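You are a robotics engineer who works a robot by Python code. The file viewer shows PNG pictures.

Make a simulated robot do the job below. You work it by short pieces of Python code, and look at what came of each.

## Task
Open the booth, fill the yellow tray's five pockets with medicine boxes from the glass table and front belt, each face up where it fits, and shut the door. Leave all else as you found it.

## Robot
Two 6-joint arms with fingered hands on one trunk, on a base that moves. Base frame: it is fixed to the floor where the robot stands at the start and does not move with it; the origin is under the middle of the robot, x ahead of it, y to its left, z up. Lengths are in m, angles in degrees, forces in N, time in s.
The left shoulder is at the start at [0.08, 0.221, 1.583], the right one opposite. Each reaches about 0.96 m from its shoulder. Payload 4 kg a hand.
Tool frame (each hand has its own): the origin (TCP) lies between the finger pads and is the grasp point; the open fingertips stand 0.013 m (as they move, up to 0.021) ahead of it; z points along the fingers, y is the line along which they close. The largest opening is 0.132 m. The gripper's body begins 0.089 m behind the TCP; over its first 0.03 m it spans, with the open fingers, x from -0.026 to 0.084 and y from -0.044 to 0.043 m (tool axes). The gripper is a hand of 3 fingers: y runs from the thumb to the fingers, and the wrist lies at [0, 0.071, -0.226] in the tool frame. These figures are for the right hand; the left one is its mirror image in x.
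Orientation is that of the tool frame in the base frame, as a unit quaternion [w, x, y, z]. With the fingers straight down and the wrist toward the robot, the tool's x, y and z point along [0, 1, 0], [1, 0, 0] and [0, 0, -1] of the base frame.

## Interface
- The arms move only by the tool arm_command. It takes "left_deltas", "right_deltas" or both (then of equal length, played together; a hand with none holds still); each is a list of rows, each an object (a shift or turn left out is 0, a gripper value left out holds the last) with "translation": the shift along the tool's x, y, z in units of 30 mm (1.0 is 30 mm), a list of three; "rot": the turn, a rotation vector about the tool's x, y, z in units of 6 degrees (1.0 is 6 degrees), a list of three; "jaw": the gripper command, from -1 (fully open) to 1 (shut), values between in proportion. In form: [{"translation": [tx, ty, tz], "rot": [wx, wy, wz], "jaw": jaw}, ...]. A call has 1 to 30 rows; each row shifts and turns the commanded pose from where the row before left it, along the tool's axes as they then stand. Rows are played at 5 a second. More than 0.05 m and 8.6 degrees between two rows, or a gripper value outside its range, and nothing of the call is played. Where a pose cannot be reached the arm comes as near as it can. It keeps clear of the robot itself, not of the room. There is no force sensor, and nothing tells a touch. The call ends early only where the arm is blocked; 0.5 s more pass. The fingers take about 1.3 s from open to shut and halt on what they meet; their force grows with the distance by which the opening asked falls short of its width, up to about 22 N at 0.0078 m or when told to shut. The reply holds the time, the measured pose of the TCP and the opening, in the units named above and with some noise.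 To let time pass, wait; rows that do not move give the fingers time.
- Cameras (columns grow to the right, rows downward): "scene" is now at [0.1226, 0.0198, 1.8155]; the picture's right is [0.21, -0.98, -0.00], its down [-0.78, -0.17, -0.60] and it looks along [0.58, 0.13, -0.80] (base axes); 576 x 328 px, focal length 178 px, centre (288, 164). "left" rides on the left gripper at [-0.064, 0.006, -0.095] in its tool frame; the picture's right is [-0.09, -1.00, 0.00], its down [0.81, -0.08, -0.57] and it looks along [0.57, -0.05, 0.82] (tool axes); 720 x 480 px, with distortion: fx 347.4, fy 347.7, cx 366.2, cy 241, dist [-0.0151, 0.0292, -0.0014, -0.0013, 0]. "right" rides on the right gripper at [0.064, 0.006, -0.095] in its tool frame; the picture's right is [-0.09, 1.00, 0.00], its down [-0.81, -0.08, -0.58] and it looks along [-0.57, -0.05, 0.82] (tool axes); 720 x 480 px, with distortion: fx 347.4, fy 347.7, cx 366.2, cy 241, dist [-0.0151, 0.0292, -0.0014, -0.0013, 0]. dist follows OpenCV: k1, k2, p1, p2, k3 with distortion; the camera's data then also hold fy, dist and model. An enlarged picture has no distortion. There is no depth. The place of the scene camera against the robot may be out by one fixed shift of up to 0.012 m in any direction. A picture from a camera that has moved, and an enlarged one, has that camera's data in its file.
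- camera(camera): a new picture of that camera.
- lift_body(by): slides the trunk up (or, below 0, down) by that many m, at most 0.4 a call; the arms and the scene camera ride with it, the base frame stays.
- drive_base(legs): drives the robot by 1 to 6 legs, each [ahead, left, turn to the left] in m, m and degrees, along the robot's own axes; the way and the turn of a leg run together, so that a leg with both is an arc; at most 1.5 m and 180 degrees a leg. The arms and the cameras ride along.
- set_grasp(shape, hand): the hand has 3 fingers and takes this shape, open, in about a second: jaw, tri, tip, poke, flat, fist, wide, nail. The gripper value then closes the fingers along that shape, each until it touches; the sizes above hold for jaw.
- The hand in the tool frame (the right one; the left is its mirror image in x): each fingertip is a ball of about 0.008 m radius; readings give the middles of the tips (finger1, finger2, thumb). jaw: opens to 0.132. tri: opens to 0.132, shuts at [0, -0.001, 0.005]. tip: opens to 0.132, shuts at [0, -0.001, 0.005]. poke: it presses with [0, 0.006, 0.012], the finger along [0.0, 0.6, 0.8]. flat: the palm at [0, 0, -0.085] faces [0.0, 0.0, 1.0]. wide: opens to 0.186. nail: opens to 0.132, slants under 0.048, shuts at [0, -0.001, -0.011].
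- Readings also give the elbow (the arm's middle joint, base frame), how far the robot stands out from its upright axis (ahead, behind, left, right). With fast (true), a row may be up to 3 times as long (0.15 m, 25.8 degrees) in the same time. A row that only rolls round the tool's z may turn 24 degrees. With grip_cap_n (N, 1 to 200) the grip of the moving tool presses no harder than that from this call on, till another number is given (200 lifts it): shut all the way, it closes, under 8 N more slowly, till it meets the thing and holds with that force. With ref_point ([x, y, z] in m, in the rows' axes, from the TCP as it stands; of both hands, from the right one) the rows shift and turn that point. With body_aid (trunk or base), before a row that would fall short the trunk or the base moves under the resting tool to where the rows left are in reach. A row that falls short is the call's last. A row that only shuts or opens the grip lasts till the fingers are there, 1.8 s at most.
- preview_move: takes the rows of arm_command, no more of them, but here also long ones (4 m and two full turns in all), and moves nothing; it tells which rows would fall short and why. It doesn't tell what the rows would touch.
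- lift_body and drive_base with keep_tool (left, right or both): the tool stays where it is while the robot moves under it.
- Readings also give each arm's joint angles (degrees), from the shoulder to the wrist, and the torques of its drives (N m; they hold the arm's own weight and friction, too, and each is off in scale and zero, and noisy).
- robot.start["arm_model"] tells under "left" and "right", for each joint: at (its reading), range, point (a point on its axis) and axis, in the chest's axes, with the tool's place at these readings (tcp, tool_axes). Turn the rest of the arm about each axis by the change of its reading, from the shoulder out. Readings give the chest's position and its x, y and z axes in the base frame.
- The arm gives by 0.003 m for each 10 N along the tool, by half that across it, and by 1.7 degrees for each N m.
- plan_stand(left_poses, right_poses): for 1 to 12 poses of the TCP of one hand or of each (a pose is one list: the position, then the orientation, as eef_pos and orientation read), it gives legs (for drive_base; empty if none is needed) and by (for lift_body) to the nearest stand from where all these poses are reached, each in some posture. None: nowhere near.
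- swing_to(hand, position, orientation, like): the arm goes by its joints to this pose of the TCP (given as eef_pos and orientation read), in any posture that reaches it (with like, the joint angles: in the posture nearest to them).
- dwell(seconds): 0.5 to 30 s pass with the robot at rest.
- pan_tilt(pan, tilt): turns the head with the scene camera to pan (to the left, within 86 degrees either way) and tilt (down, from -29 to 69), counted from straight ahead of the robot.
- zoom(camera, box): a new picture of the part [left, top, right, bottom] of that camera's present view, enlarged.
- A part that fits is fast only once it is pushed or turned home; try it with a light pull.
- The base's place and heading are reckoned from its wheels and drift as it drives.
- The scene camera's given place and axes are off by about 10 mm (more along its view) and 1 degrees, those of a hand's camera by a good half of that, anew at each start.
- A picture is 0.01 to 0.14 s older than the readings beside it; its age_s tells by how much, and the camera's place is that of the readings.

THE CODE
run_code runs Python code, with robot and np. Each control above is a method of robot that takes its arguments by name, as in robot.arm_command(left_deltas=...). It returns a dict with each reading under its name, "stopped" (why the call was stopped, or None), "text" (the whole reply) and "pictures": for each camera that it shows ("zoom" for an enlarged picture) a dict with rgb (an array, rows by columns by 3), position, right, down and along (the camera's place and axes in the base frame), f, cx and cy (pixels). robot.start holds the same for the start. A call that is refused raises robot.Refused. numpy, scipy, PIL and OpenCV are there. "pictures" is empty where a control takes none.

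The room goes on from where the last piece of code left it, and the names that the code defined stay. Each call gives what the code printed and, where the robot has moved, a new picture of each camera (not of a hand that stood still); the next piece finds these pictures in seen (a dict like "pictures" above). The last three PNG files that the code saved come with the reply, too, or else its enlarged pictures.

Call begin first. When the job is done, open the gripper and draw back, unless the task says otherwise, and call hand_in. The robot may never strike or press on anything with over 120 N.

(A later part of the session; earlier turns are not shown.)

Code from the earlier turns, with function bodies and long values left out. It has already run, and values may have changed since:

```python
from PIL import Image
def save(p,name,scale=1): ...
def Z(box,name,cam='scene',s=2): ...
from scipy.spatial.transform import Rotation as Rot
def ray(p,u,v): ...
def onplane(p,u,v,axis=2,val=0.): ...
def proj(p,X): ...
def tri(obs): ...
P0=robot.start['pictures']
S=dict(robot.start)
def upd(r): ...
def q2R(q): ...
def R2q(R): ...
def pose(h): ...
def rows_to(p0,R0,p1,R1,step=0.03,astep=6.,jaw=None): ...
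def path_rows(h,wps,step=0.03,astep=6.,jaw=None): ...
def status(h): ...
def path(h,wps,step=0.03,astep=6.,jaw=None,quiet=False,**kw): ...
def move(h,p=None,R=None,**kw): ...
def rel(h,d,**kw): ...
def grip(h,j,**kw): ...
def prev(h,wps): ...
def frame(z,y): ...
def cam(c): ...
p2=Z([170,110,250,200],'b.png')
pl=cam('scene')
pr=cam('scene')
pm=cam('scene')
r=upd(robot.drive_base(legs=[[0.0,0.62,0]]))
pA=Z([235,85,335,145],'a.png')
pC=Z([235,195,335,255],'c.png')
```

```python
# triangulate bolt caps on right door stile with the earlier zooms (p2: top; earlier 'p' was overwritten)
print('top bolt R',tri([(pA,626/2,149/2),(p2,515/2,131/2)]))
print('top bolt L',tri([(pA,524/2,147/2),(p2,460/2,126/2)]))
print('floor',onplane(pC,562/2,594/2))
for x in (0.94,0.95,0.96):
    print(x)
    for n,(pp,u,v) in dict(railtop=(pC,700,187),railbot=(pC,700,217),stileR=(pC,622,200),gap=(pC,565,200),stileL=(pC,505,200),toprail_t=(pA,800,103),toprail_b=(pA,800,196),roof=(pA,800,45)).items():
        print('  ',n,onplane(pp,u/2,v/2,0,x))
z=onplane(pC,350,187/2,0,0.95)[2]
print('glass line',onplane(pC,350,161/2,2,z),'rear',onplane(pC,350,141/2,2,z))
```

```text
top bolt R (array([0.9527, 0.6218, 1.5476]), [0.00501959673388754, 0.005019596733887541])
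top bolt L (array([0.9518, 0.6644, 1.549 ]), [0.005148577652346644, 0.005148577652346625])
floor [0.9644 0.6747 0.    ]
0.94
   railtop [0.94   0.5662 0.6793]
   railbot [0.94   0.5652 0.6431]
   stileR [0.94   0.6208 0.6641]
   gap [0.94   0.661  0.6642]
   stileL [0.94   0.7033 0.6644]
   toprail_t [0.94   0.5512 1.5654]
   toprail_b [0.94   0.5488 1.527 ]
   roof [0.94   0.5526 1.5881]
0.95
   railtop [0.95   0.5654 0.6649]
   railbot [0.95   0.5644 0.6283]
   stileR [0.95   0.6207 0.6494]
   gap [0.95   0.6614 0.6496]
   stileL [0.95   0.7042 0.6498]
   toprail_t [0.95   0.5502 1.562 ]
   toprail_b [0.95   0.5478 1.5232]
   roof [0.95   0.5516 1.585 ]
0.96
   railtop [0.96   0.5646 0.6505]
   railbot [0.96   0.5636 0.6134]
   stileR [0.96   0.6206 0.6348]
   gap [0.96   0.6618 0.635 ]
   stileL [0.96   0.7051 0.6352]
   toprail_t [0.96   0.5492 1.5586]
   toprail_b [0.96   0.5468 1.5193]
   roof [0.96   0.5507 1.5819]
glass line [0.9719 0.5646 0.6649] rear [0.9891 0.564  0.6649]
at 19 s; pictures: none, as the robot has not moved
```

```python
Rh=frame([1,0,0],[0,0,1])
prev('right',[([0.70,0.46,1.05],Rh)])
move('right',[0.70,0.46,1.05],Rh)
tips={}
for j in (-1,-0.6,-0.3,0,0.2,0.4,0.6,0.8,1):
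    upd(robot.arm_command(right_deltas=[{'jaw':j}])); tips[j]=(S['right_opening'],S['right_fingertips']); print(j,tips[j])
grip('right',0.0)
```

```text
every row is in reach
right fingertips at the last pose, as now bent (base frame): [[0.704, 0.474, 1.125], [0.704, 0.45, 1.125], [0.703, 0.462, 0.976]]
right t 23.2 p [0.6998 0.4626 1.0517] z [ 1.    -0.002 -0.004] y [0.004 0.002 1.   ] open 0.1319 J [-7.4, 4.2, 0.0, 77.5, -10.7, -32.5, 13.7] elb [0.1417, 0.421, 1.2121] stop None
  err [-0.0002  0.0026  0.0017] 0.28
-1 (0.1319, [[0.0116, 0.0739, 0.0051], [-0.0122, 0.0744, 0.0045], [0.0002, -0.0747, 0.004]])
-0.6 (0.1056, [[0.0115, 0.0604, 0.0065], [-0.0117, 0.0597, 0.0063], [-0.0003, -0.0608, 0.0042]])
-0.3 (0.0848, [[0.0124, 0.0496, 0.0047], [-0.0118, 0.0503, 0.0055], [0.0003, -0.0524, 0.0044]])
0 (0.0656, [[0.0115, 0.0412, 0.005], [-0.0119, 0.0407, 0.0048], [0.0003, -0.0414, 0.0044]])
0.2 (0.0515, [[0.0119, 0.0339, 0.0047], [-0.0126, 0.0348, 0.0055], [0.0001, -0.0349, 0.0035]])
0.4 (0.0379, [[0.0121, 0.0276, 0.0067], [-0.0123, 0.0281, 0.006], [0.0002, -0.0272, 0.0034]])
0.6 (0.0259, [[0.012, 0.0206, 0.0047], [-0.0115, 0.0213, 0.005], [0.0002, -0.0219, 0.0045]])
0.8 (0.0143, [[0.0126, 0.0142, 0.0041], [-0.0128, 0.0144, 0.0049], [-0.0005, -0.0142, 0.0033]])
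1 (0.0, [[0.0127, 0.0021, 0.0026], [-0.0123, 0.0018, 0.003], [-0.0001, -0.0008, 0.0006]])
right opening 0.0661 None
at 35 s; pictures: scene, right
```

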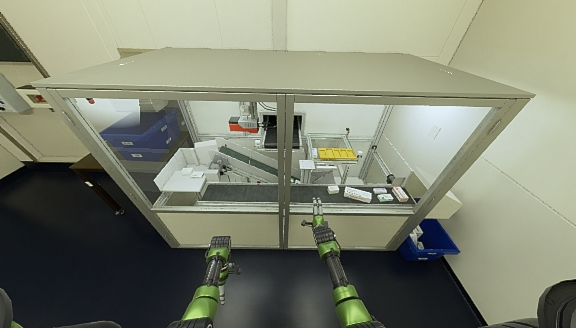

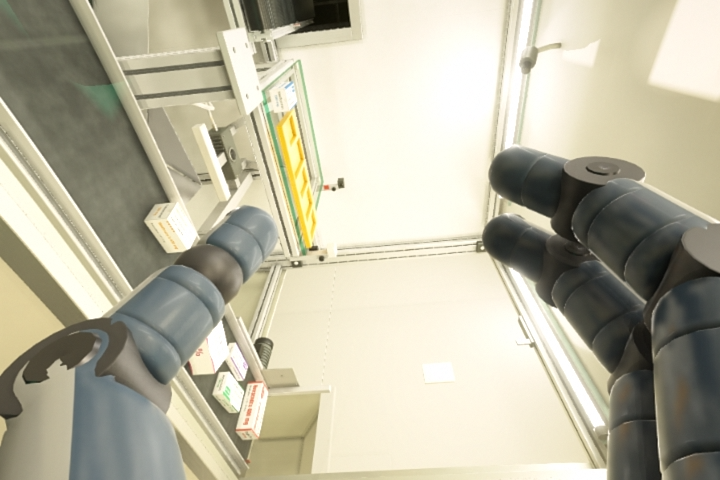

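```python
upd(robot.lift_body(by=-0.4))
upd(robot.drive_base(legs=[[0.12,0.10,0]]))
print(S['robot x, y, heading'],S['chest position'])
status('right')
move('right',[0.82,0.54,0.645],Rh)
h1=cam('right'); s1=cam('scene')
```

```text
[0.1211, 0.7353, -0.4] [0.1226, 0.7347, 1.1833]
right t 42.1 p [0.8185 0.5606 0.6539] z [ 1.    -0.006 -0.004] y [0.004 0.002 1.   ] open 0.066 J [-7.4, 4.2, 0.0, 77.6, -10.6, -32.6, 13.6] elb [0.2622, 0.5227, 0.8138] stop None
right t 42.9 p [0.8216 0.5385 0.6435] z [1.    0.004 0.002] y [-0.002  0.002  1.   ] open 0.066 J [-4.0, 4.4, 0.0, 75.6, -5.5, -29.8, 6.8] elb [0.2634, 0.517, 0.8096] stop None
  err [ 0.0016 -0.0015 -0.0015] 0.28
at 43 s; pictures: scene, right, left
```

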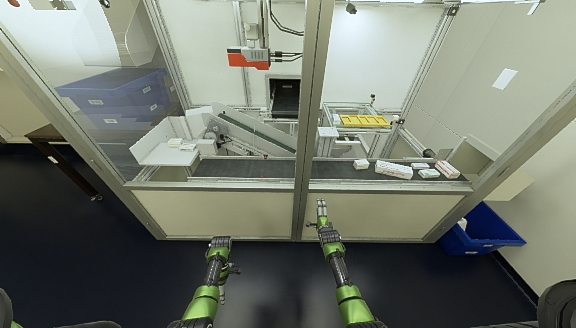

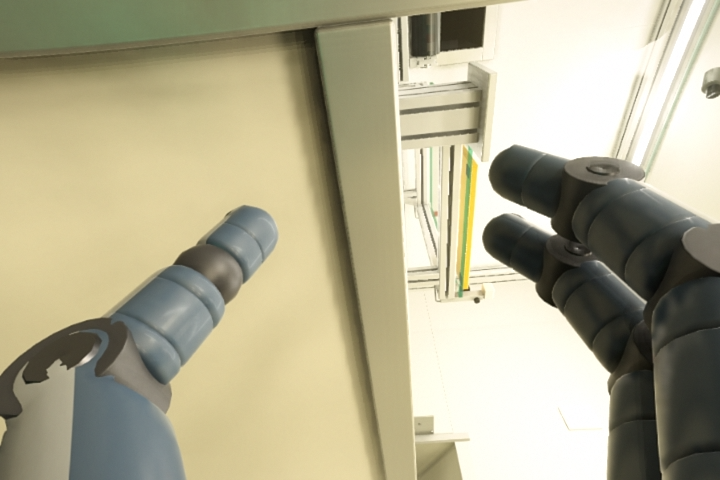

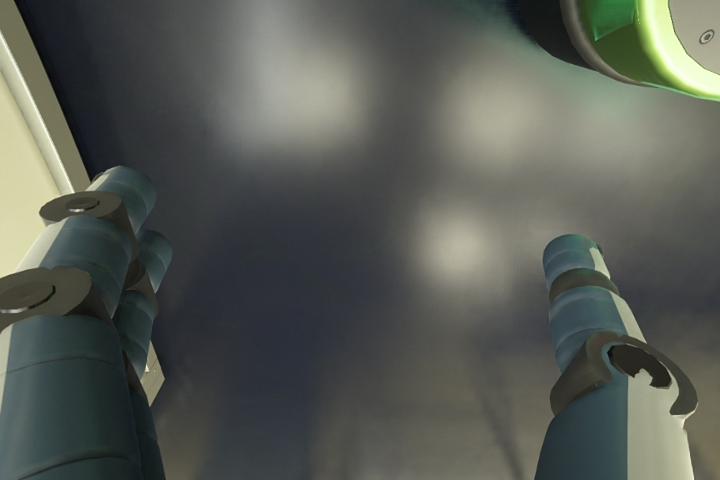

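```python
move('right',[0.84,0.58,0.72],Rh); h2=cam('right'); save(h2,'a.png',1.5)
move('right',[0.84,0.58,0.57],Rh); h3=cam('right'); save(h3,'b.png',1.5)
```

```text
right t 44.1 p [0.839  0.5808 0.7198] z [ 1.    -0.006  0.   ] y [0.    0.002 1.   ] open 0.066 J [-9.8, 6.0, 0.0, 86.6, -11.0, -43.4, 14.3] elb [0.2725, 0.5268, 0.8144] stop None
  err [-0.001   0.0008 -0.0002] 0.36
right t 45.7 p [0.8388 0.5804 0.571 ] z [ 1.  0. -0.] y [ 0.    -0.004  1.   ] open 0.066 J [-9.5, 14.6, 0.0, 48.8, -26.7, -15.2, 31.8] elb [0.3268, 0.5329, 0.8289] stop None
  err [-0.0012  0.0004  0.001 ] 0.23
at 46 s; pictures: scene, right, a.png, b.png
```

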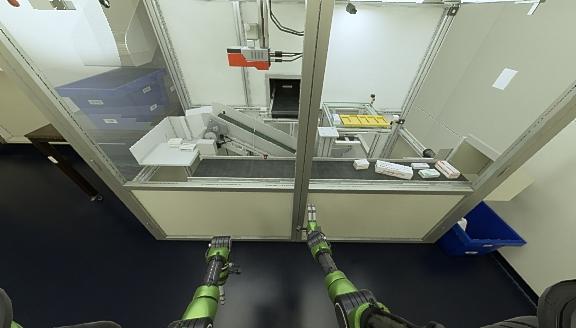

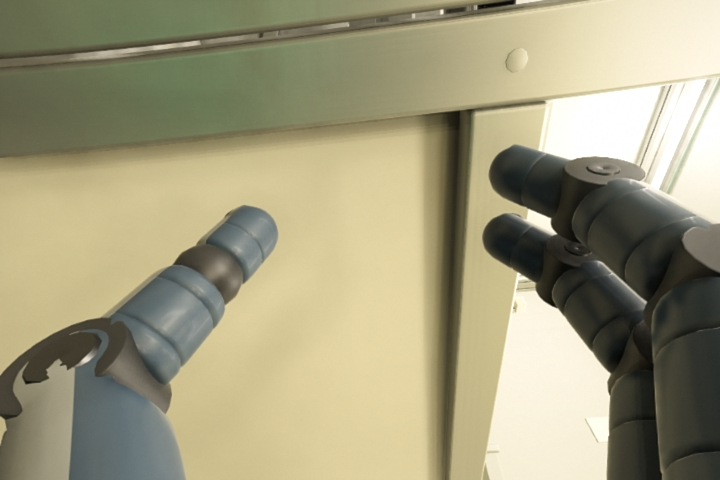

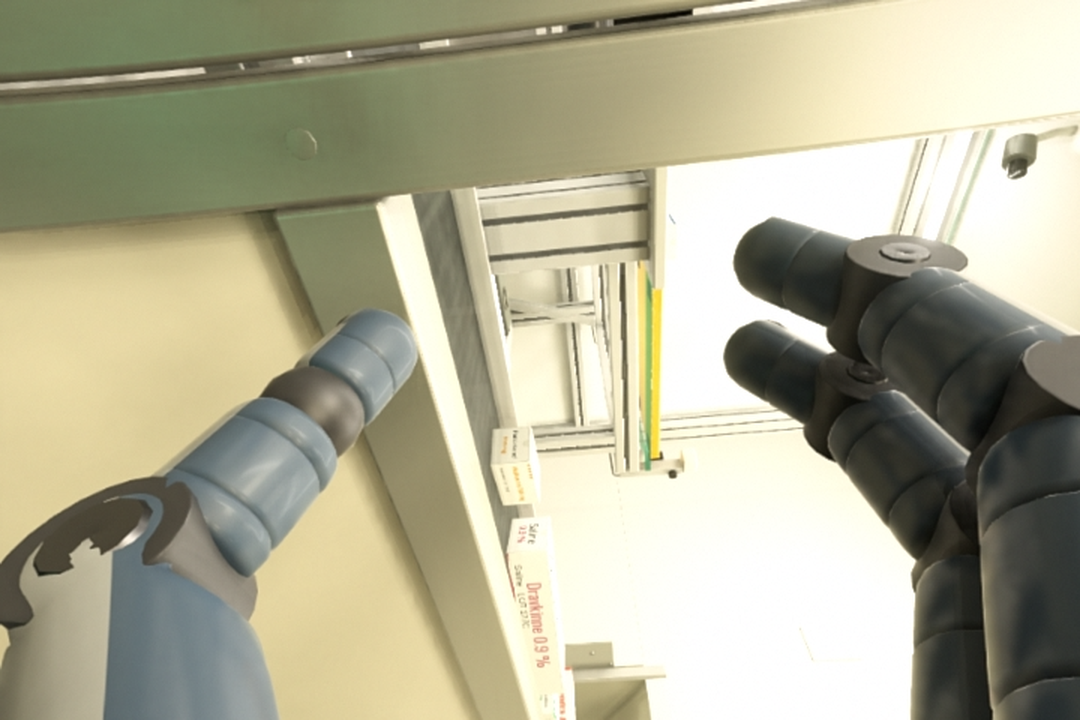

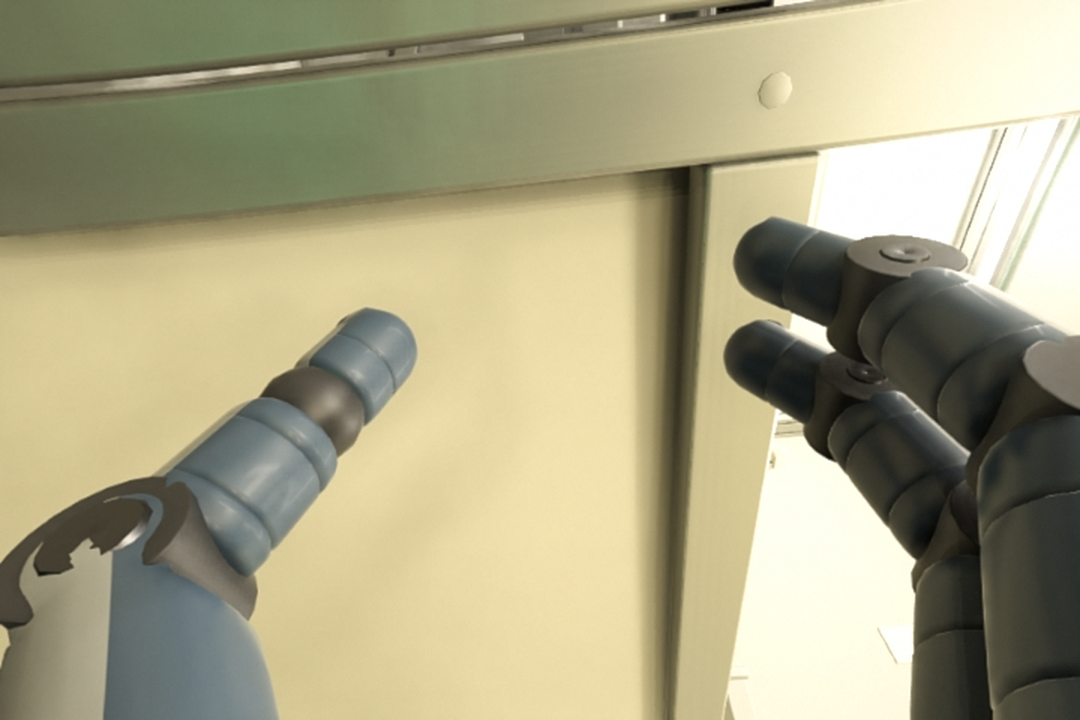

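```python
print('bolt',tri([(h2,301/1.5,144/1.5),(h3,775/1.5,90/1.5)]))
print('low',tri([(h2,276/1.5,212/1.5),(h3,709/1.5,167/1.5),(h1,317,30)]))
print('top',tri([(h2,380/1.5,203/1.5),(h3,817/1.5,154/1.5),(h1,390,19)]))
X,_=tri([(h2,276/1.5,212/1.5),(h3,709/1.5,167/1.5)])
for v,u in ((167,709),(400,696),(700,679)): print('front low edge',onplane(h3,u/1.5,v/1.5,2,X[2]))
for v,u in ((167,690),(400,684),(700,668)): print('panel',onplane(h3,u/1.5,v/1.5,2,X[2]))
```

```text
bolt (array([0.9219, 0.6115, 0.6446]), [0.0007433737298374397, 0.0007433737298371034])
low (array([0.9231, 0.5906, 0.627 ]), [0.0010054213904973927, 0.0005381769305305795, 0.0006088738234412146])
top (array([0.9249, 0.5909, 0.6631]), [0.001987624412810018, 0.0007057971862208997, 0.0015846024089401296])
front low edge [0.9237 0.5909 0.6269]
front low edge [0.9159 0.4971 0.6269]
front low edge [0.8955 0.2607 0.6269]
panel [0.9505 0.5839 0.6269]
panel [0.9359 0.4807 0.6269]
panel [0.9214 0.1956 0.6269]
at 46 s; pictures: none, as the robot has not moved
```

```python
z1=Z([140,200,460,260],'a.png')
z2=Z([400,120,520,260],'b.png')
hl=cam('left'); save(hl,'c.png')
```

```text
at 46 s; pictures: a.png, b.png, c.png
```

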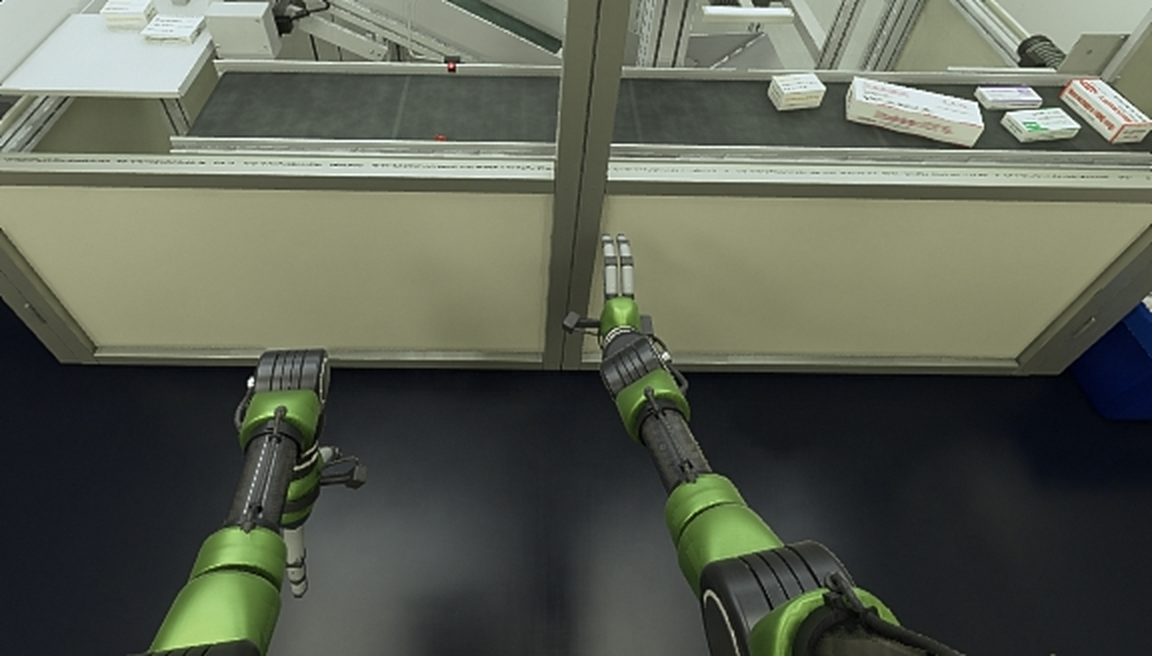

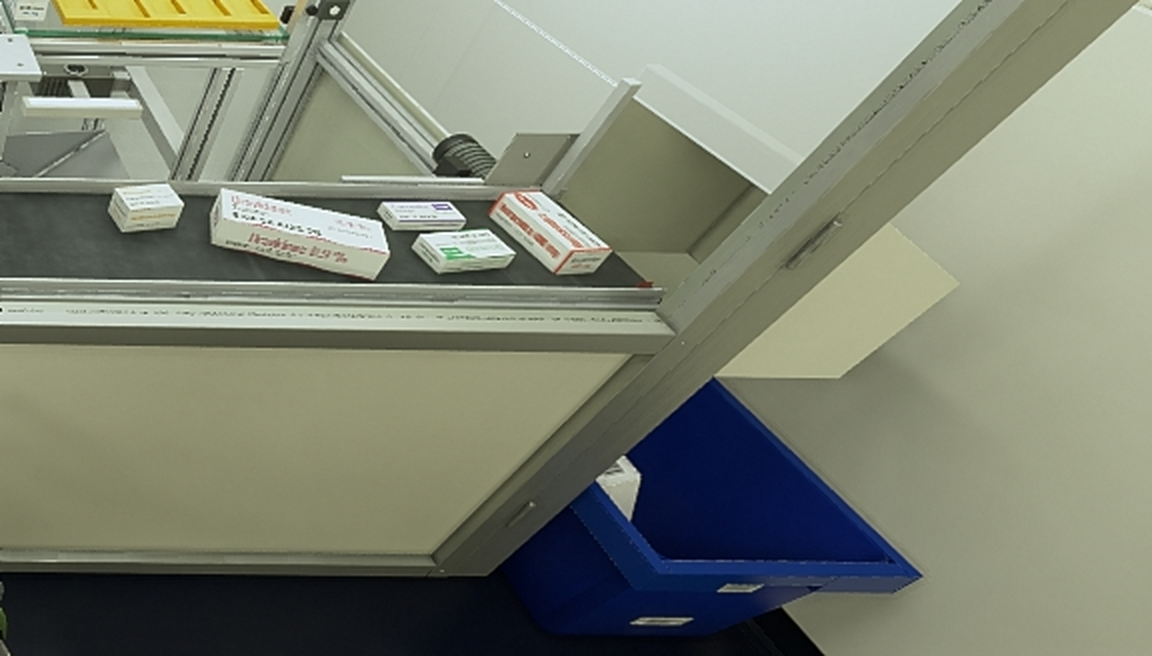

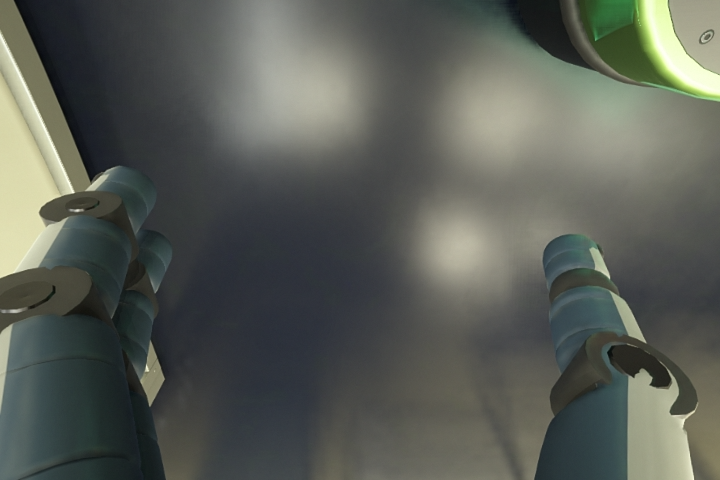

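```python
for u,v in ((62,362),(560,370),(1035,373),(1060,373)): print(onplane(z1,u/2,v/2), onplane(z1,u/2,v/2,2,0.02))
print('rail top edge'); 
for u,v in ((5,171),(553,178),(608,181),(1150,187)): print(onplane(z1,u/2,v/2,2,0.664))
print('hinge',onplane(z2,815/2,245/2,0,0.92),onplane(z2,520/2,515/2,0,0.92),onplane(z2,487/2,575/2))
print(onplane(hl,87,168),onplane(hl,25,0),onplane(hl,163,378))
```

```text
[0.9939 1.8213 0.    ] [0.9836 1.8062 0.02  ]
[0.968  0.6671 0.    ] [0.9582 0.6681 0.02  ]
[ 0.9545 -0.4199  0.    ] [ 0.9449 -0.4039  0.02  ]
[ 0.9542 -0.4772  0.    ] [ 0.9445 -0.4603  0.02  ]
rail top edge
[0.9778 1.5918 0.664 ]
[0.9573 0.6972 0.664 ]
[0.9504 0.609  0.664 ]
[ 0.9326 -0.2534  0.664 ]
hinge [ 0.92   -0.376   0.8199] [ 0.92   -0.3649  0.2591] [ 0.9526 -0.4728  0.    ]
[0.9673 1.207  0.    ] [0.9516 0.9834 0.    ] [0.9909 1.8018 0.    ]
at 46 s; pictures: none, as the robot has not moved
```

```python
move('right',[0.86,0.55,0.645],Rh)
for x in (0.90,0.915,0.922):
    move('right',[x,0.55,0.645],Rh,step=0.01); print(S['right_joint torques'],S['right_fingertips'])
h4=cam('right')
for X in ([0.9231,0.5906,0.627],[0.9249,0.5909,0.6631],[0.9219,0.6115,0.6446]): print(proj(h4,X))
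Z([280,170,350,220],'a.png')
```

```text
right t 46.9 p [0.8603 0.5525 0.6447] z [ 1.    -0.001 -0.005] y [0.005 0.003 1.   ] open 0.066 J [-5.5, 11.3, 0.0, 67.2, -8.1, -29.0, 10.2] elb [0.3073, 0.5222, 0.8227] stop None
  err [ 0.0003  0.0025 -0.0003] 0.34
right t 48.2 p [0.9012 0.55   0.6437] z [ 1.    -0.     0.004] y [-0.004 -0.004  1.   ] open 0.066 J [-4.7, 18.7, 0.0, 56.2, -7.4, -24.7, 9.7] elb [0.3514, 0.525, 0.8385] stop None
  err [ 0.0012  0.     -0.0013] 0.32
[0.53, 14.61, -0.68, 8.03, 0.08, 0.94, -0.03] [[0.0122, 0.0412, 0.0064], [-0.0118, 0.0417, 0.0056], [0.001, -0.0416, 0.0045]]
right t 49.2 p [0.9154 0.5494 0.6455] z [1.    0.    0.004] y [-0.004  0.004  1.   ] open 0.066 J [-4.6, 21.6, 0.0, 52.4, -8.3, -23.9, 10.1] elb [0.3703, 0.5288, 0.8524] stop None
  err [ 0.0004 -0.0006  0.0005] 0.32
[0.36, 15.35, -0.61, 7.85, 0.11, 0.79, -0.02] [[0.0122, 0.0412, 0.0064], [-0.0118, 0.0417, 0.0056], [0.001, -0.0416, 0.0045]]
right t 49.9 p [0.9214 0.551  0.6461] z [ 1.     0.    -0.006] y [ 0.006 -0.002  1.   ] open 0.066 J [-4.6, 23.1, 0.0, 50.4, -7.7, -23.9, 9.9] elb [0.3791, 0.5262, 0.8536] stop None
  err [-0.0006  0.001   0.0011] 0.36
[0.69, 15.67, -0.62, 7.86, -0.03, 0.95, 0.0] [[0.0122, 0.0412, 0.0064], [-0.0118, 0.0417, 0.0056], [0.001, -0.0416, 0.0045]]
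[[277.2793 112.4418]]
[[411.2174  96.5183]]
[[329.3828  12.1761]]
at 50 s; pictures: scene, right, a.png
```

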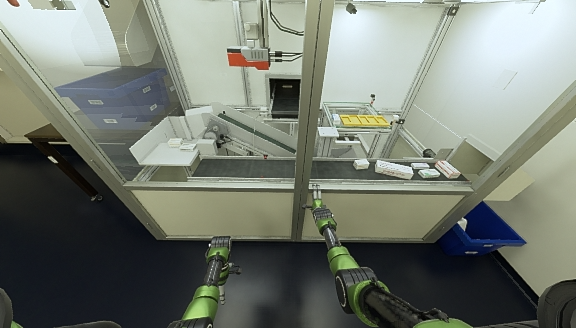

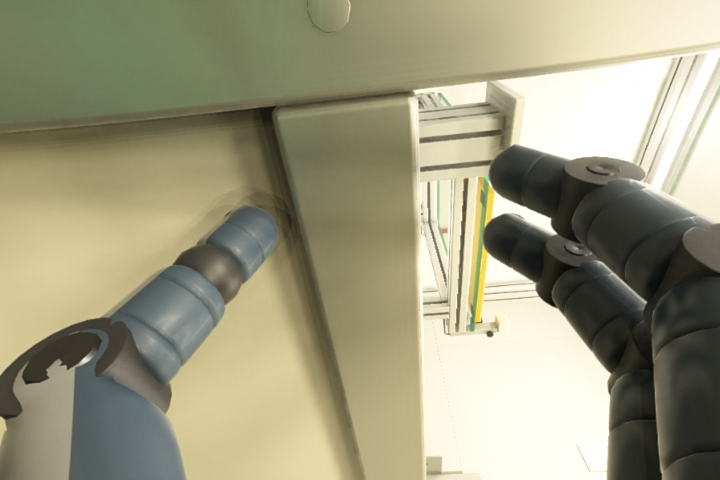

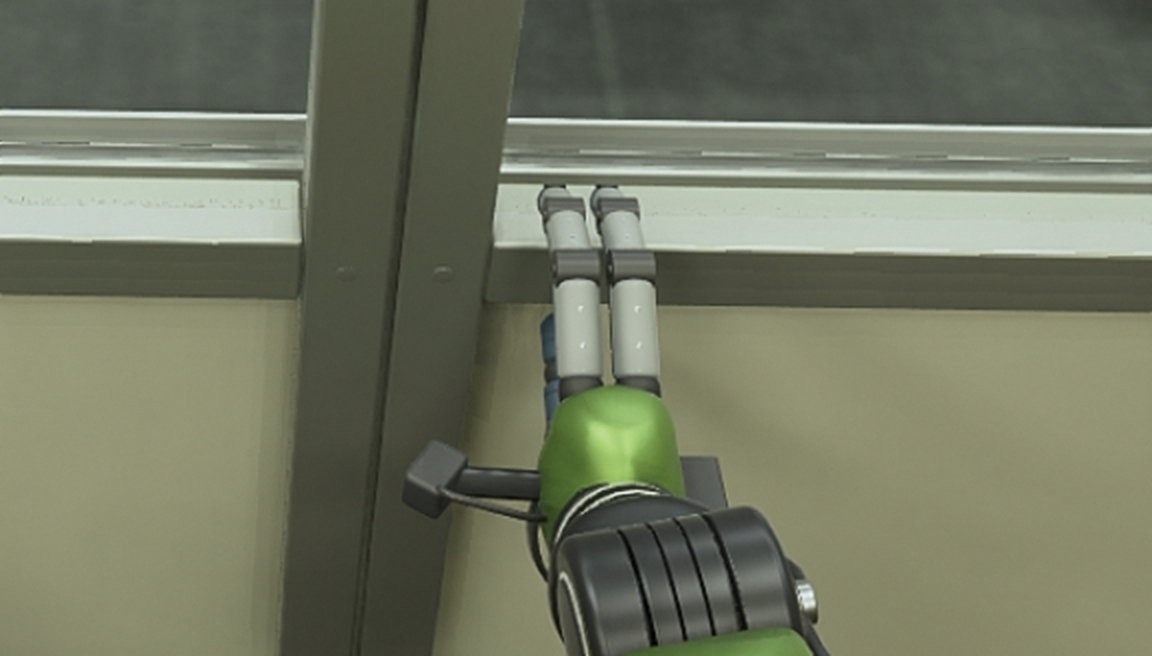

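```python
def step(h,d,**kw):
    p,R=pose(h)
    return upd(robot.arm_command(**{h+'_deltas':[{'translation':[float(a) for a in R.T@np.array(d,float)/0.03]}]},**kw))
for i in range(3):
    step('right',[0.003,0,0]); print(S['right_eef_pos'],S['right_joint torques'],S['right_fingertips'],S['stopped'])
```

```text
[0.9252, 0.5486, 0.6457] [0.33, 15.76, -0.61, 8.05, 0.01, 0.81, -0.01] [[0.0122, 0.0412, 0.0064], [-0.0118, 0.0417, 0.0056], [0.001, -0.0416, 0.0045]] None
[0.9274, 0.549, 0.646] [0.58, 15.9, -0.71, 7.91, 0.09, 0.94, -0.04] [[0.0122, 0.0412, 0.0064], [-0.0118, 0.0417, 0.0056], [0.001, -0.0416, 0.0045]] None
[0.931, 0.5484, 0.6458] [0.33, 16.13, -0.69, 7.88, -0.06, 0.94, 0.05] [[0.0122, 0.0412, 0.0064], [-0.0118, 0.0417, 0.0056], [0.001, -0.0416, 0.0045]] None
at 52 s; pictures: scene, right
```

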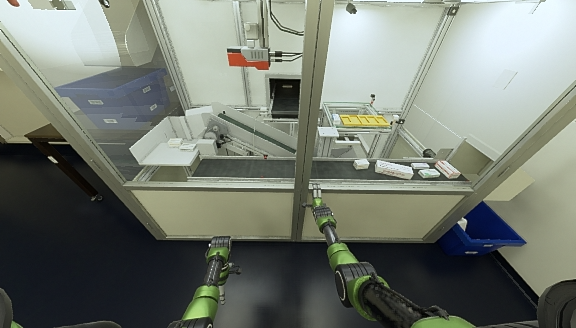

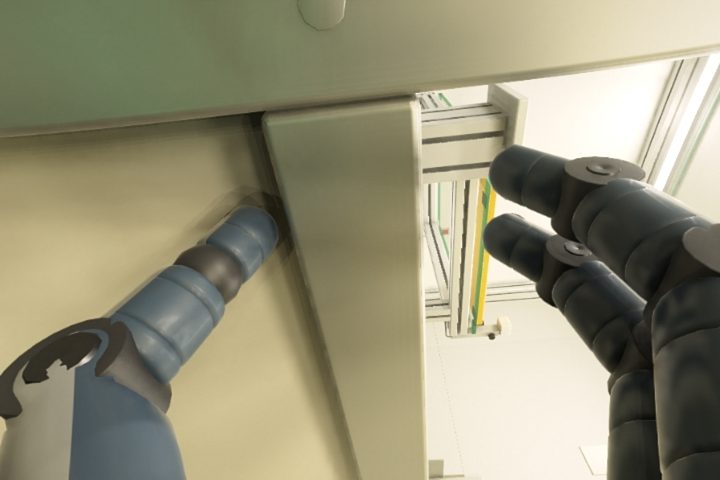

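```python
grip('right',1); print(S['right_eef_pos'],S['right_joint torques'],S['right_fingertips'])
for i in range(4):
    step('right',[-0.005,0,0]); print(S['right_eef_pos'],S['right_opening'],S['right_joint torques'],S['right_fingertips'],S['stopped'])
Z([280,170,350,220],'a.png')
```

```text
right opening 0.0344 None
[0.9314, 0.5484, 0.6456] [0.26, 14.99, -0.71, 7.8, -0.05, 0.9, 0.05] [[0.012, 0.0175, 0.005], [-0.0112, 0.0177, 0.0055], [-0.0003, -0.0324, 0.0035]]
[0.9297, 0.5496, 0.6462] 0.0344 [-0.1, 12.66, -0.69, 7.6, 0.0, 0.63, -0.01] [[0.012, 0.0175, 0.005], [-0.0112, 0.0177, 0.0055], [-0.0003, -0.0324, 0.0035]] None
[0.9256, 0.5491, 0.6464] 0.0343 [-0.08, 11.03, -0.64, 7.56, 0.08, 0.59, 0.0] [[0.012, 0.0175, 0.005], [-0.0112, 0.0177, 0.0055], [-0.0003, -0.0324, 0.0035]] None
[0.9199, 0.5486, 0.6459] 0.034 [0.21, 10.98, -0.68, 7.24, 0.1, 0.47, 0.03] [[0.012, 0.0175, 0.005], [-0.0112, 0.0177, 0.0055], [-0.0003, -0.0324, 0.0035]] None
[0.9134, 0.5494, 0.6455] 0.034 [0.25, 12.41, -0.66, 8.08, 0.04, 0.83, 0.04] [[0.012, 0.0175, 0.005], [-0.0112, 0.0177, 0.0055], [-0.0003, -0.0324, 0.0035]] None
at 57 s; pictures: scene, right, a.png
```

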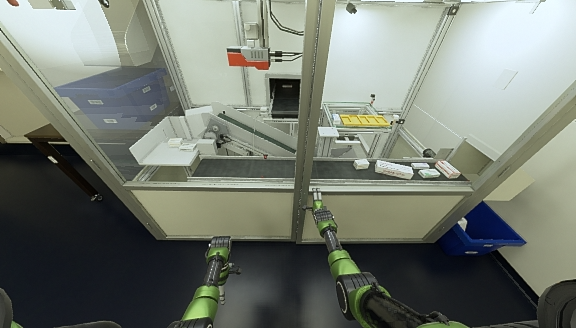

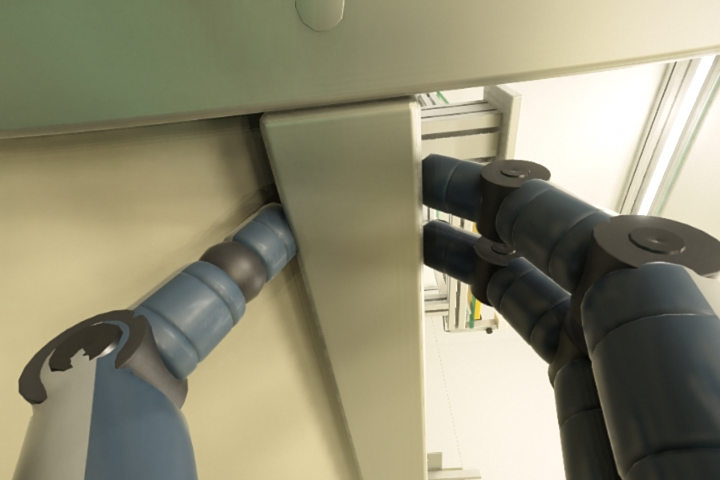

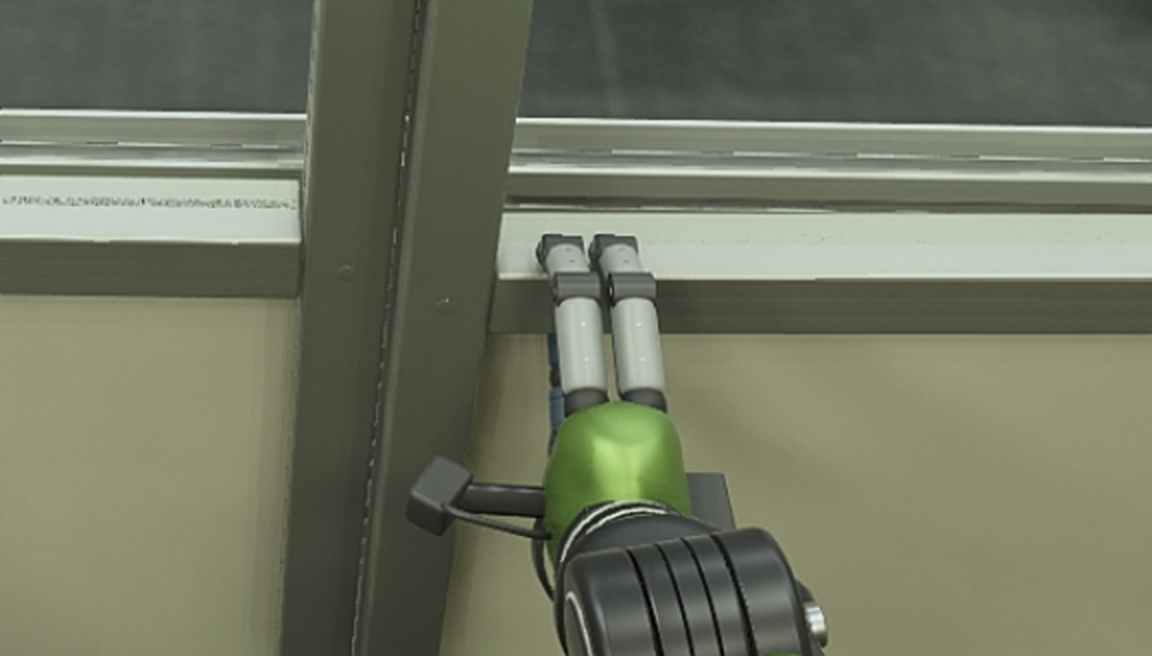

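```python
H=np.array([0.905,-0.447,0])
def Rz(a): return Rot.from_euler('z',a,degrees=True).as_matrix()
def arc_wps(h,ang,n=None,H=None):
    H=globals()['H'] if H is None else H
    p,R=pose(h); n=n or int(np.ceil(abs(ang)/1.0))
    return [(H+Rz(ang*i/n)@(p-H),Rz(ang*i/n)@R) for i in range(1,n+1)]
h5=cam('right')
prev('right',arc_wps('right',15,5))
path('right',arc_wps('right',15,20))
print(S['right_joint torques'],S['right_fingertips'])
```

```text
every row is in reach
right fingertips at the last pose, as now bent (base frame): [[0.655, 0.529, 0.663], [0.661, 0.506, 0.663], [0.657, 0.517, 0.612]]
right t 61.8 p [0.6525 0.5161 0.6457] z [0.965 0.262 0.   ] y [ 0.    -0.002  1.   ] open 0.034 J [13.1, -18.9, 0.0, 98.5, 35.9, -39.1, -48.6] elb [0.1151, 0.5313, 0.818] stop None
  err [-0.0027 -0.0015  0.0002] 0.42
[1.24, 1.68, -0.69, 7.22, 0.23, 0.38, 0.15] [[0.012, 0.0175, 0.005], [-0.0112, 0.0177, 0.0055], [-0.0003, -0.0324, 0.0035]]
at 62 s; pictures: scene, right
```

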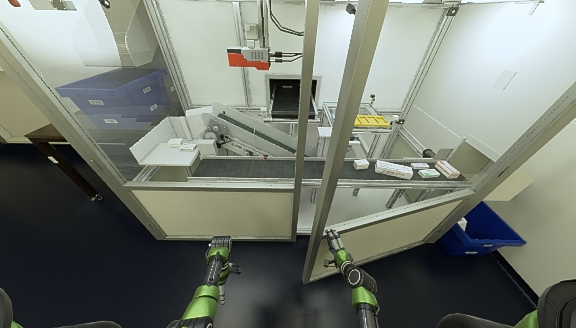

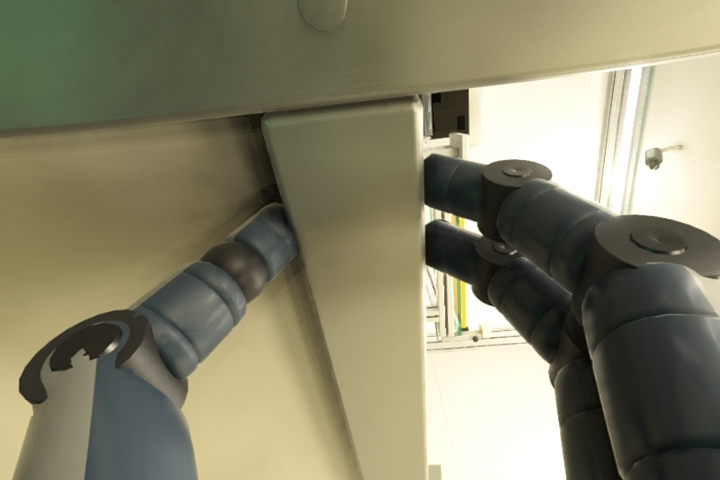

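```python
r=upd(robot.drive_base(legs=[[-0.37,-0.2,0]],keep_tool='right')); print(r['stopped'],S['robot x, y, heading']); status('right'); print(S['right_joint torques'],S['right_fingertips'])
if not r['stopped']:
    prev('right',arc_wps('right',20,5))
```

```text
None [-0.1355, 0.6024, -0.4]
right t 67.9 p [0.6506 0.5148 0.6452] z [0.965 0.263 0.001] y [-0.001 -0.003  1.   ] open 0.0339 J [-9.5, 22.1, 0.0, 51.5, 12.2, -24.2, -15.1] elb [0.1161, 0.4079, 0.848] stop None
[4.87, 13.61, -0.63, 6.43, -0.08, 0.68, 0.78] [[0.012, 0.0175, 0.005], [-0.0112, 0.0177, 0.0055], [0.0012, -0.0331, 0.0035]]
every row is in reach
right fingertips at the last pose, as now bent (base frame): [[0.334, 0.382, 0.663], [0.348, 0.363, 0.663], [0.339, 0.371, 0.612]]
at 68 s; pictures: scene, right, left
```

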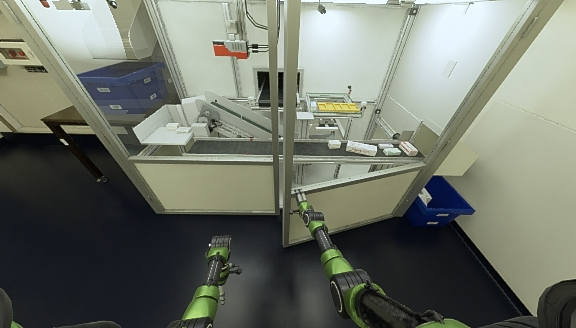

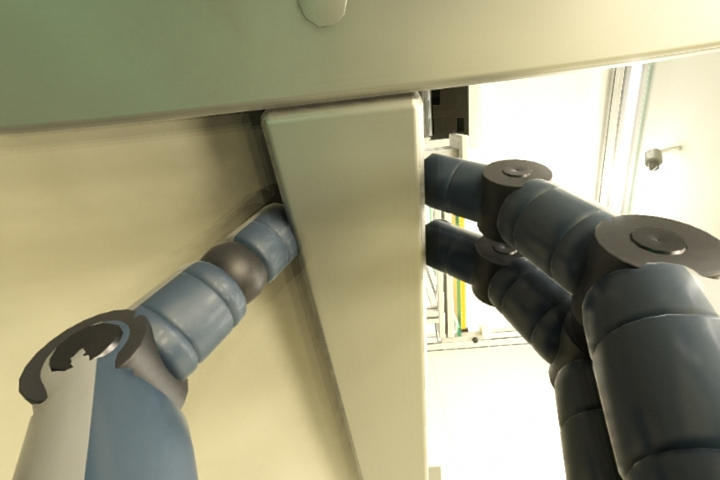

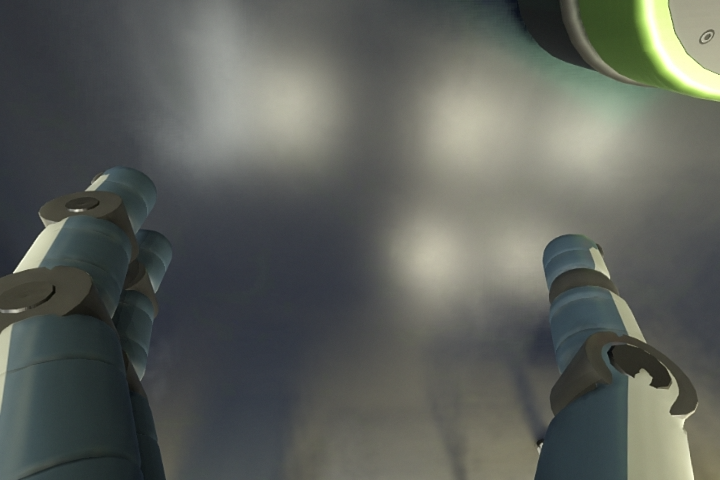

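```python
print(r['text'][:300])
path('right',arc_wps('right',17,22))
print(S['right_joint torques'],S['right_fingertips'])
```

```text
t: 67.9
left_eef_pos: [0.2679, 0.8613, 0.4499]
left_orientation: [0.001, 0.711, 0.703, -0.001]
left_opening: 0.1319
left_shape: jaw
left_fingertips: [[-0.0122, 0.0737, 0.0049], [0.012, 0.0739, 0.005], [-0.0005, -0.0741, 0.0039]]
left_joint angles: [6.5, 6.0, 0.0, 66.7, -4.5, -112.4, -6.7]
left_joint
right t 72.9 p [0.3804 0.3993 0.6457] z [0.848 0.53  0.004] y [-0.002 -0.004  1.   ] open 0.0339 J [21.5, -15.7, 0.0, 95.9, 48.5, -56.6, -73.5] elb [-0.119, 0.4026, 0.8127] stop None
  err [-0.0001  0.0009  0.0005] 0.28
[1.63, 2.85, -0.78, 5.41, -0.23, 0.41, 0.26] [[0.012, 0.0175, 0.005], [-0.0112, 0.0177, 0.0055], [-0.0007, -0.0329, 0.0048]]
at 73 s; pictures: scene, right
```

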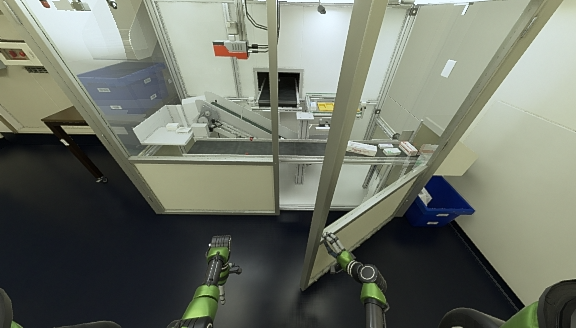

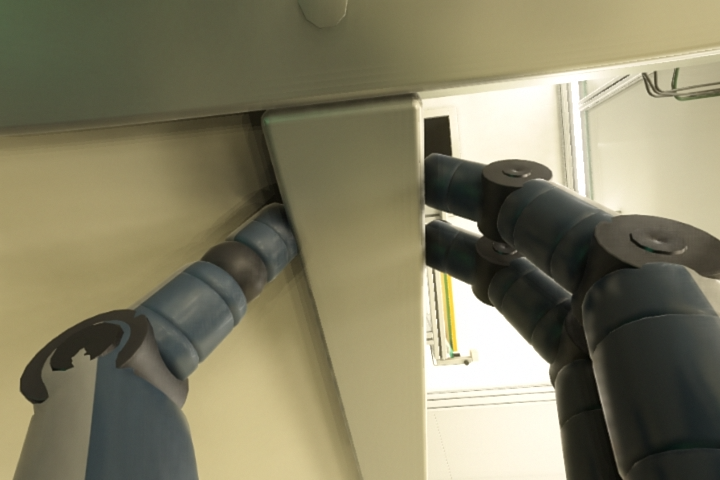

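```python
upd(robot.pan_tilt(pan=-86,tilt=30)); pb=cam('scene'); save(pb,'a.png',2)
upd(robot.pan_tilt(pan=-20,tilt=40))
```

```text
at 77 s; pictures: scene, a.png
```

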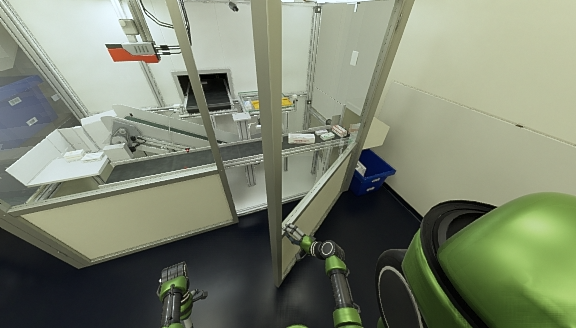

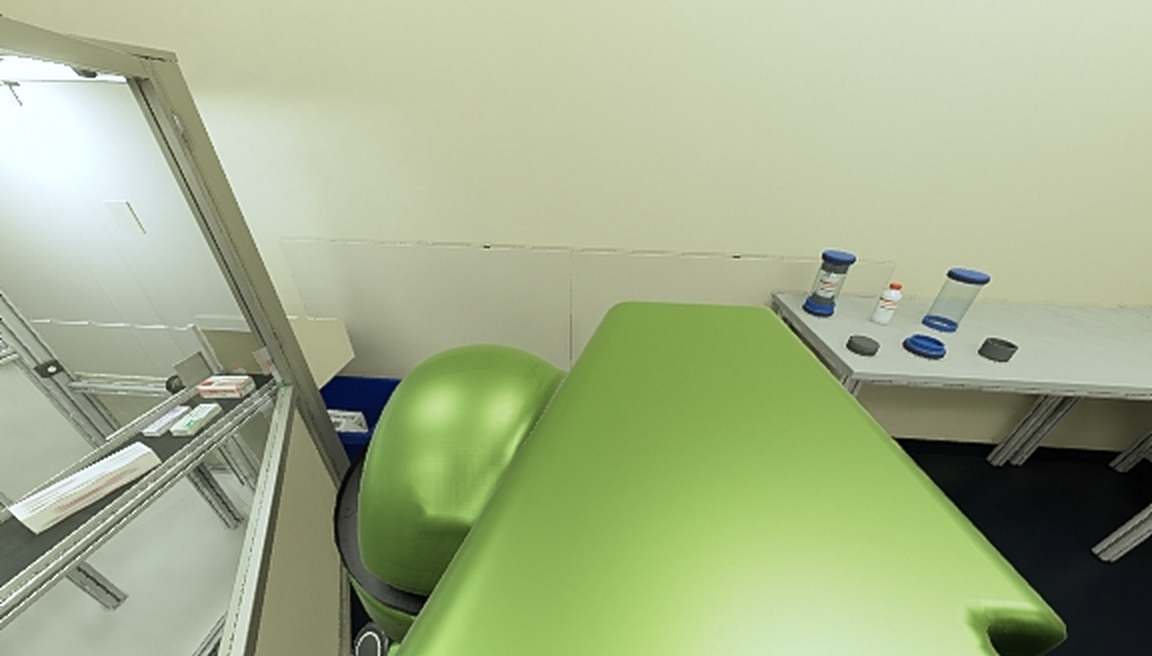

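```python
for z in (0.72,0.8): print(onplane(pb,851/2,373/2,2,z),onplane(pb,775/2,293/2,2,z),onplane(pb,575,197,2,z))
print(onplane(pb,1105/2,558/2),onplane(pb,1000/2,462/2))
r=upd(robot.drive_base(legs=[[-0.20,-0.30,0]],keep_tool='right')); print(r['stopped'],S['robot x, y, heading']); status('right'); print(S['right_joint torques'],S['right_fingertips'])
prev('right',arc_wps('right',18,5))
```

```text
[-0.9764 -0.5451  0.72  ] [-0.9978 -1.2096  0.72  ] [-1.8529 -0.4898  0.72  ]
[-0.881  -0.4333  0.8   ] [-0.9001 -1.0258  0.8   ] [-1.6625 -0.384   0.8   ]
[-2.0995 -0.386   0.    ] [-2.1315 -0.8398  0.    ]
None [-0.3385, 0.2987, -0.6]
right t 84.5 p [0.3818 0.3934 0.646 ] z [0.847 0.531 0.006] y [-0.004 -0.004  1.   ] open 0.0339 J [-24.2, 21.5, 0.0, 52.4, 15.5, -24.6, -19.5] elb [-0.1013, 0.1448, 0.8488] stop None
[-3.33, 13.12, -0.72, 6.08, 0.04, -0.04, -0.42] [[0.012, 0.0175, 0.005], [-0.0112, 0.0177, 0.0055], [-0.0007, -0.0329, 0.0048]]
every row is in reach
right fingertips at the last pose, as now bent (base frame): [[0.143, 0.201, 0.664], [0.161, 0.186, 0.664], [0.152, 0.193, 0.613]]
at 84 s; pictures: scene, right, left
```

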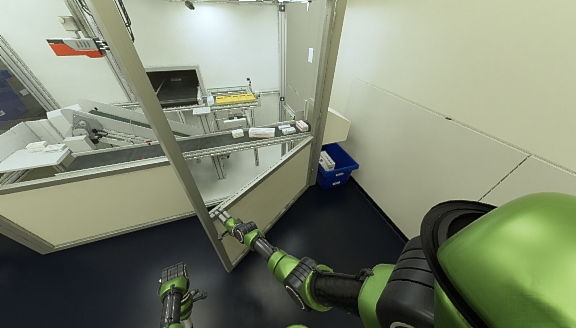

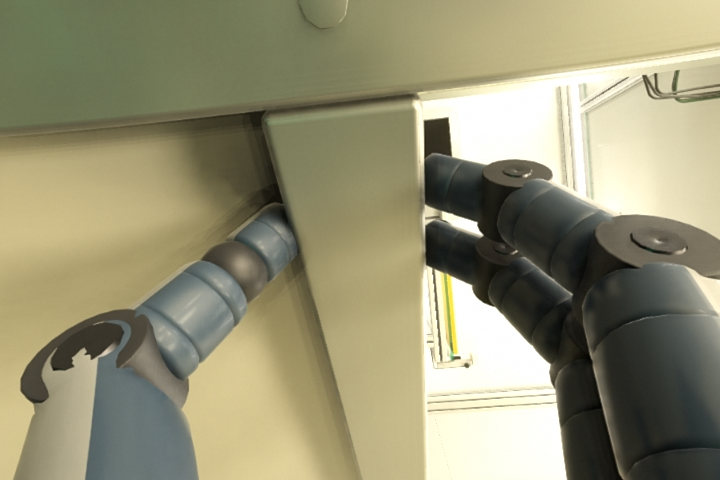

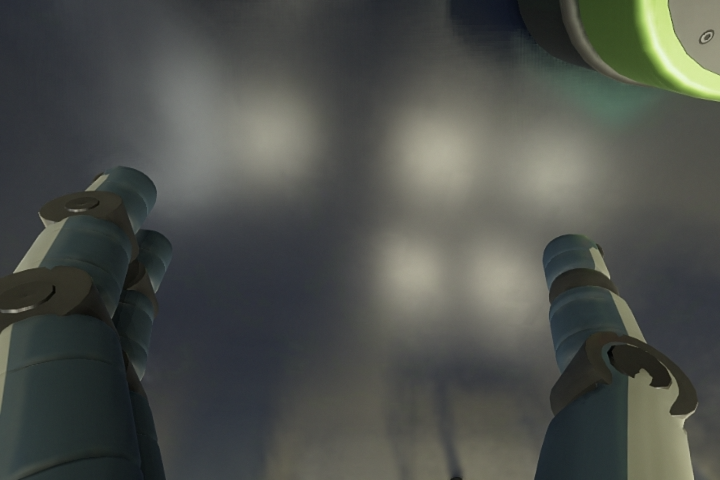

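```python
path('right',arc_wps('right',18,24))
print(S['right_joint torques'],S['right_fingertips'])
```

```text
right t 89.7 p [0.1457 0.1921 0.6458] z [0.641 0.768 0.   ] y [ 0.002 -0.002  1.   ] open 0.0339 J [12.0, -15.6, 0.0, 96.0, 50.0, -63.0, -79.4] elb [-0.3233, 0.089, 0.8104] stop None
  err [-0.002   0.0015 -0.0002] 0.32
[2.43, 6.02, -0.65, 7.91, 0.62, 1.26, 0.55] [[0.012, 0.0175, 0.005], [-0.0112, 0.0177, 0.0055], [-0.0007, -0.0329, 0.0048]]
at 90 s; pictures: scene, right
```

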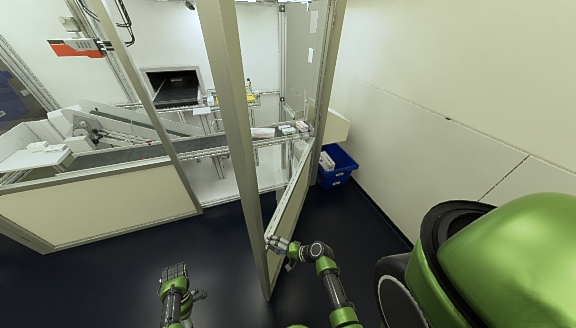

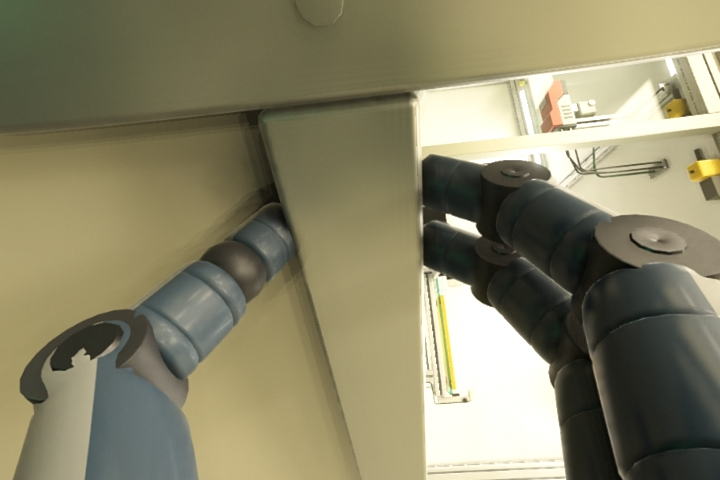

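```python
grip('right',0)
p,R=pose('right'); move('right',p-0.06*R[:,2],None,step=0.015)
a=cam('right'); upd(robot.dwell(seconds=3)); b=cam('right')
Image.fromarray(np.hstack([a['rgb'],b['rgb']])).save('a.png')
```

```text
right opening 0.0662 None
right t 92.5 p [0.1089 0.1448 0.6465] z [0.642 0.767 0.001] y [ 0.001 -0.002  1.   ] open 0.0659 J [24.4, -18.6, 0.0, 98.5, 51.2, -72.0, -88.1] elb [-0.3361, 0.1093, 0.8198] stop None
  err [-0.0018  0.0006  0.0015] 0.0
at 95 s; pictures: scene, right, a.png
```

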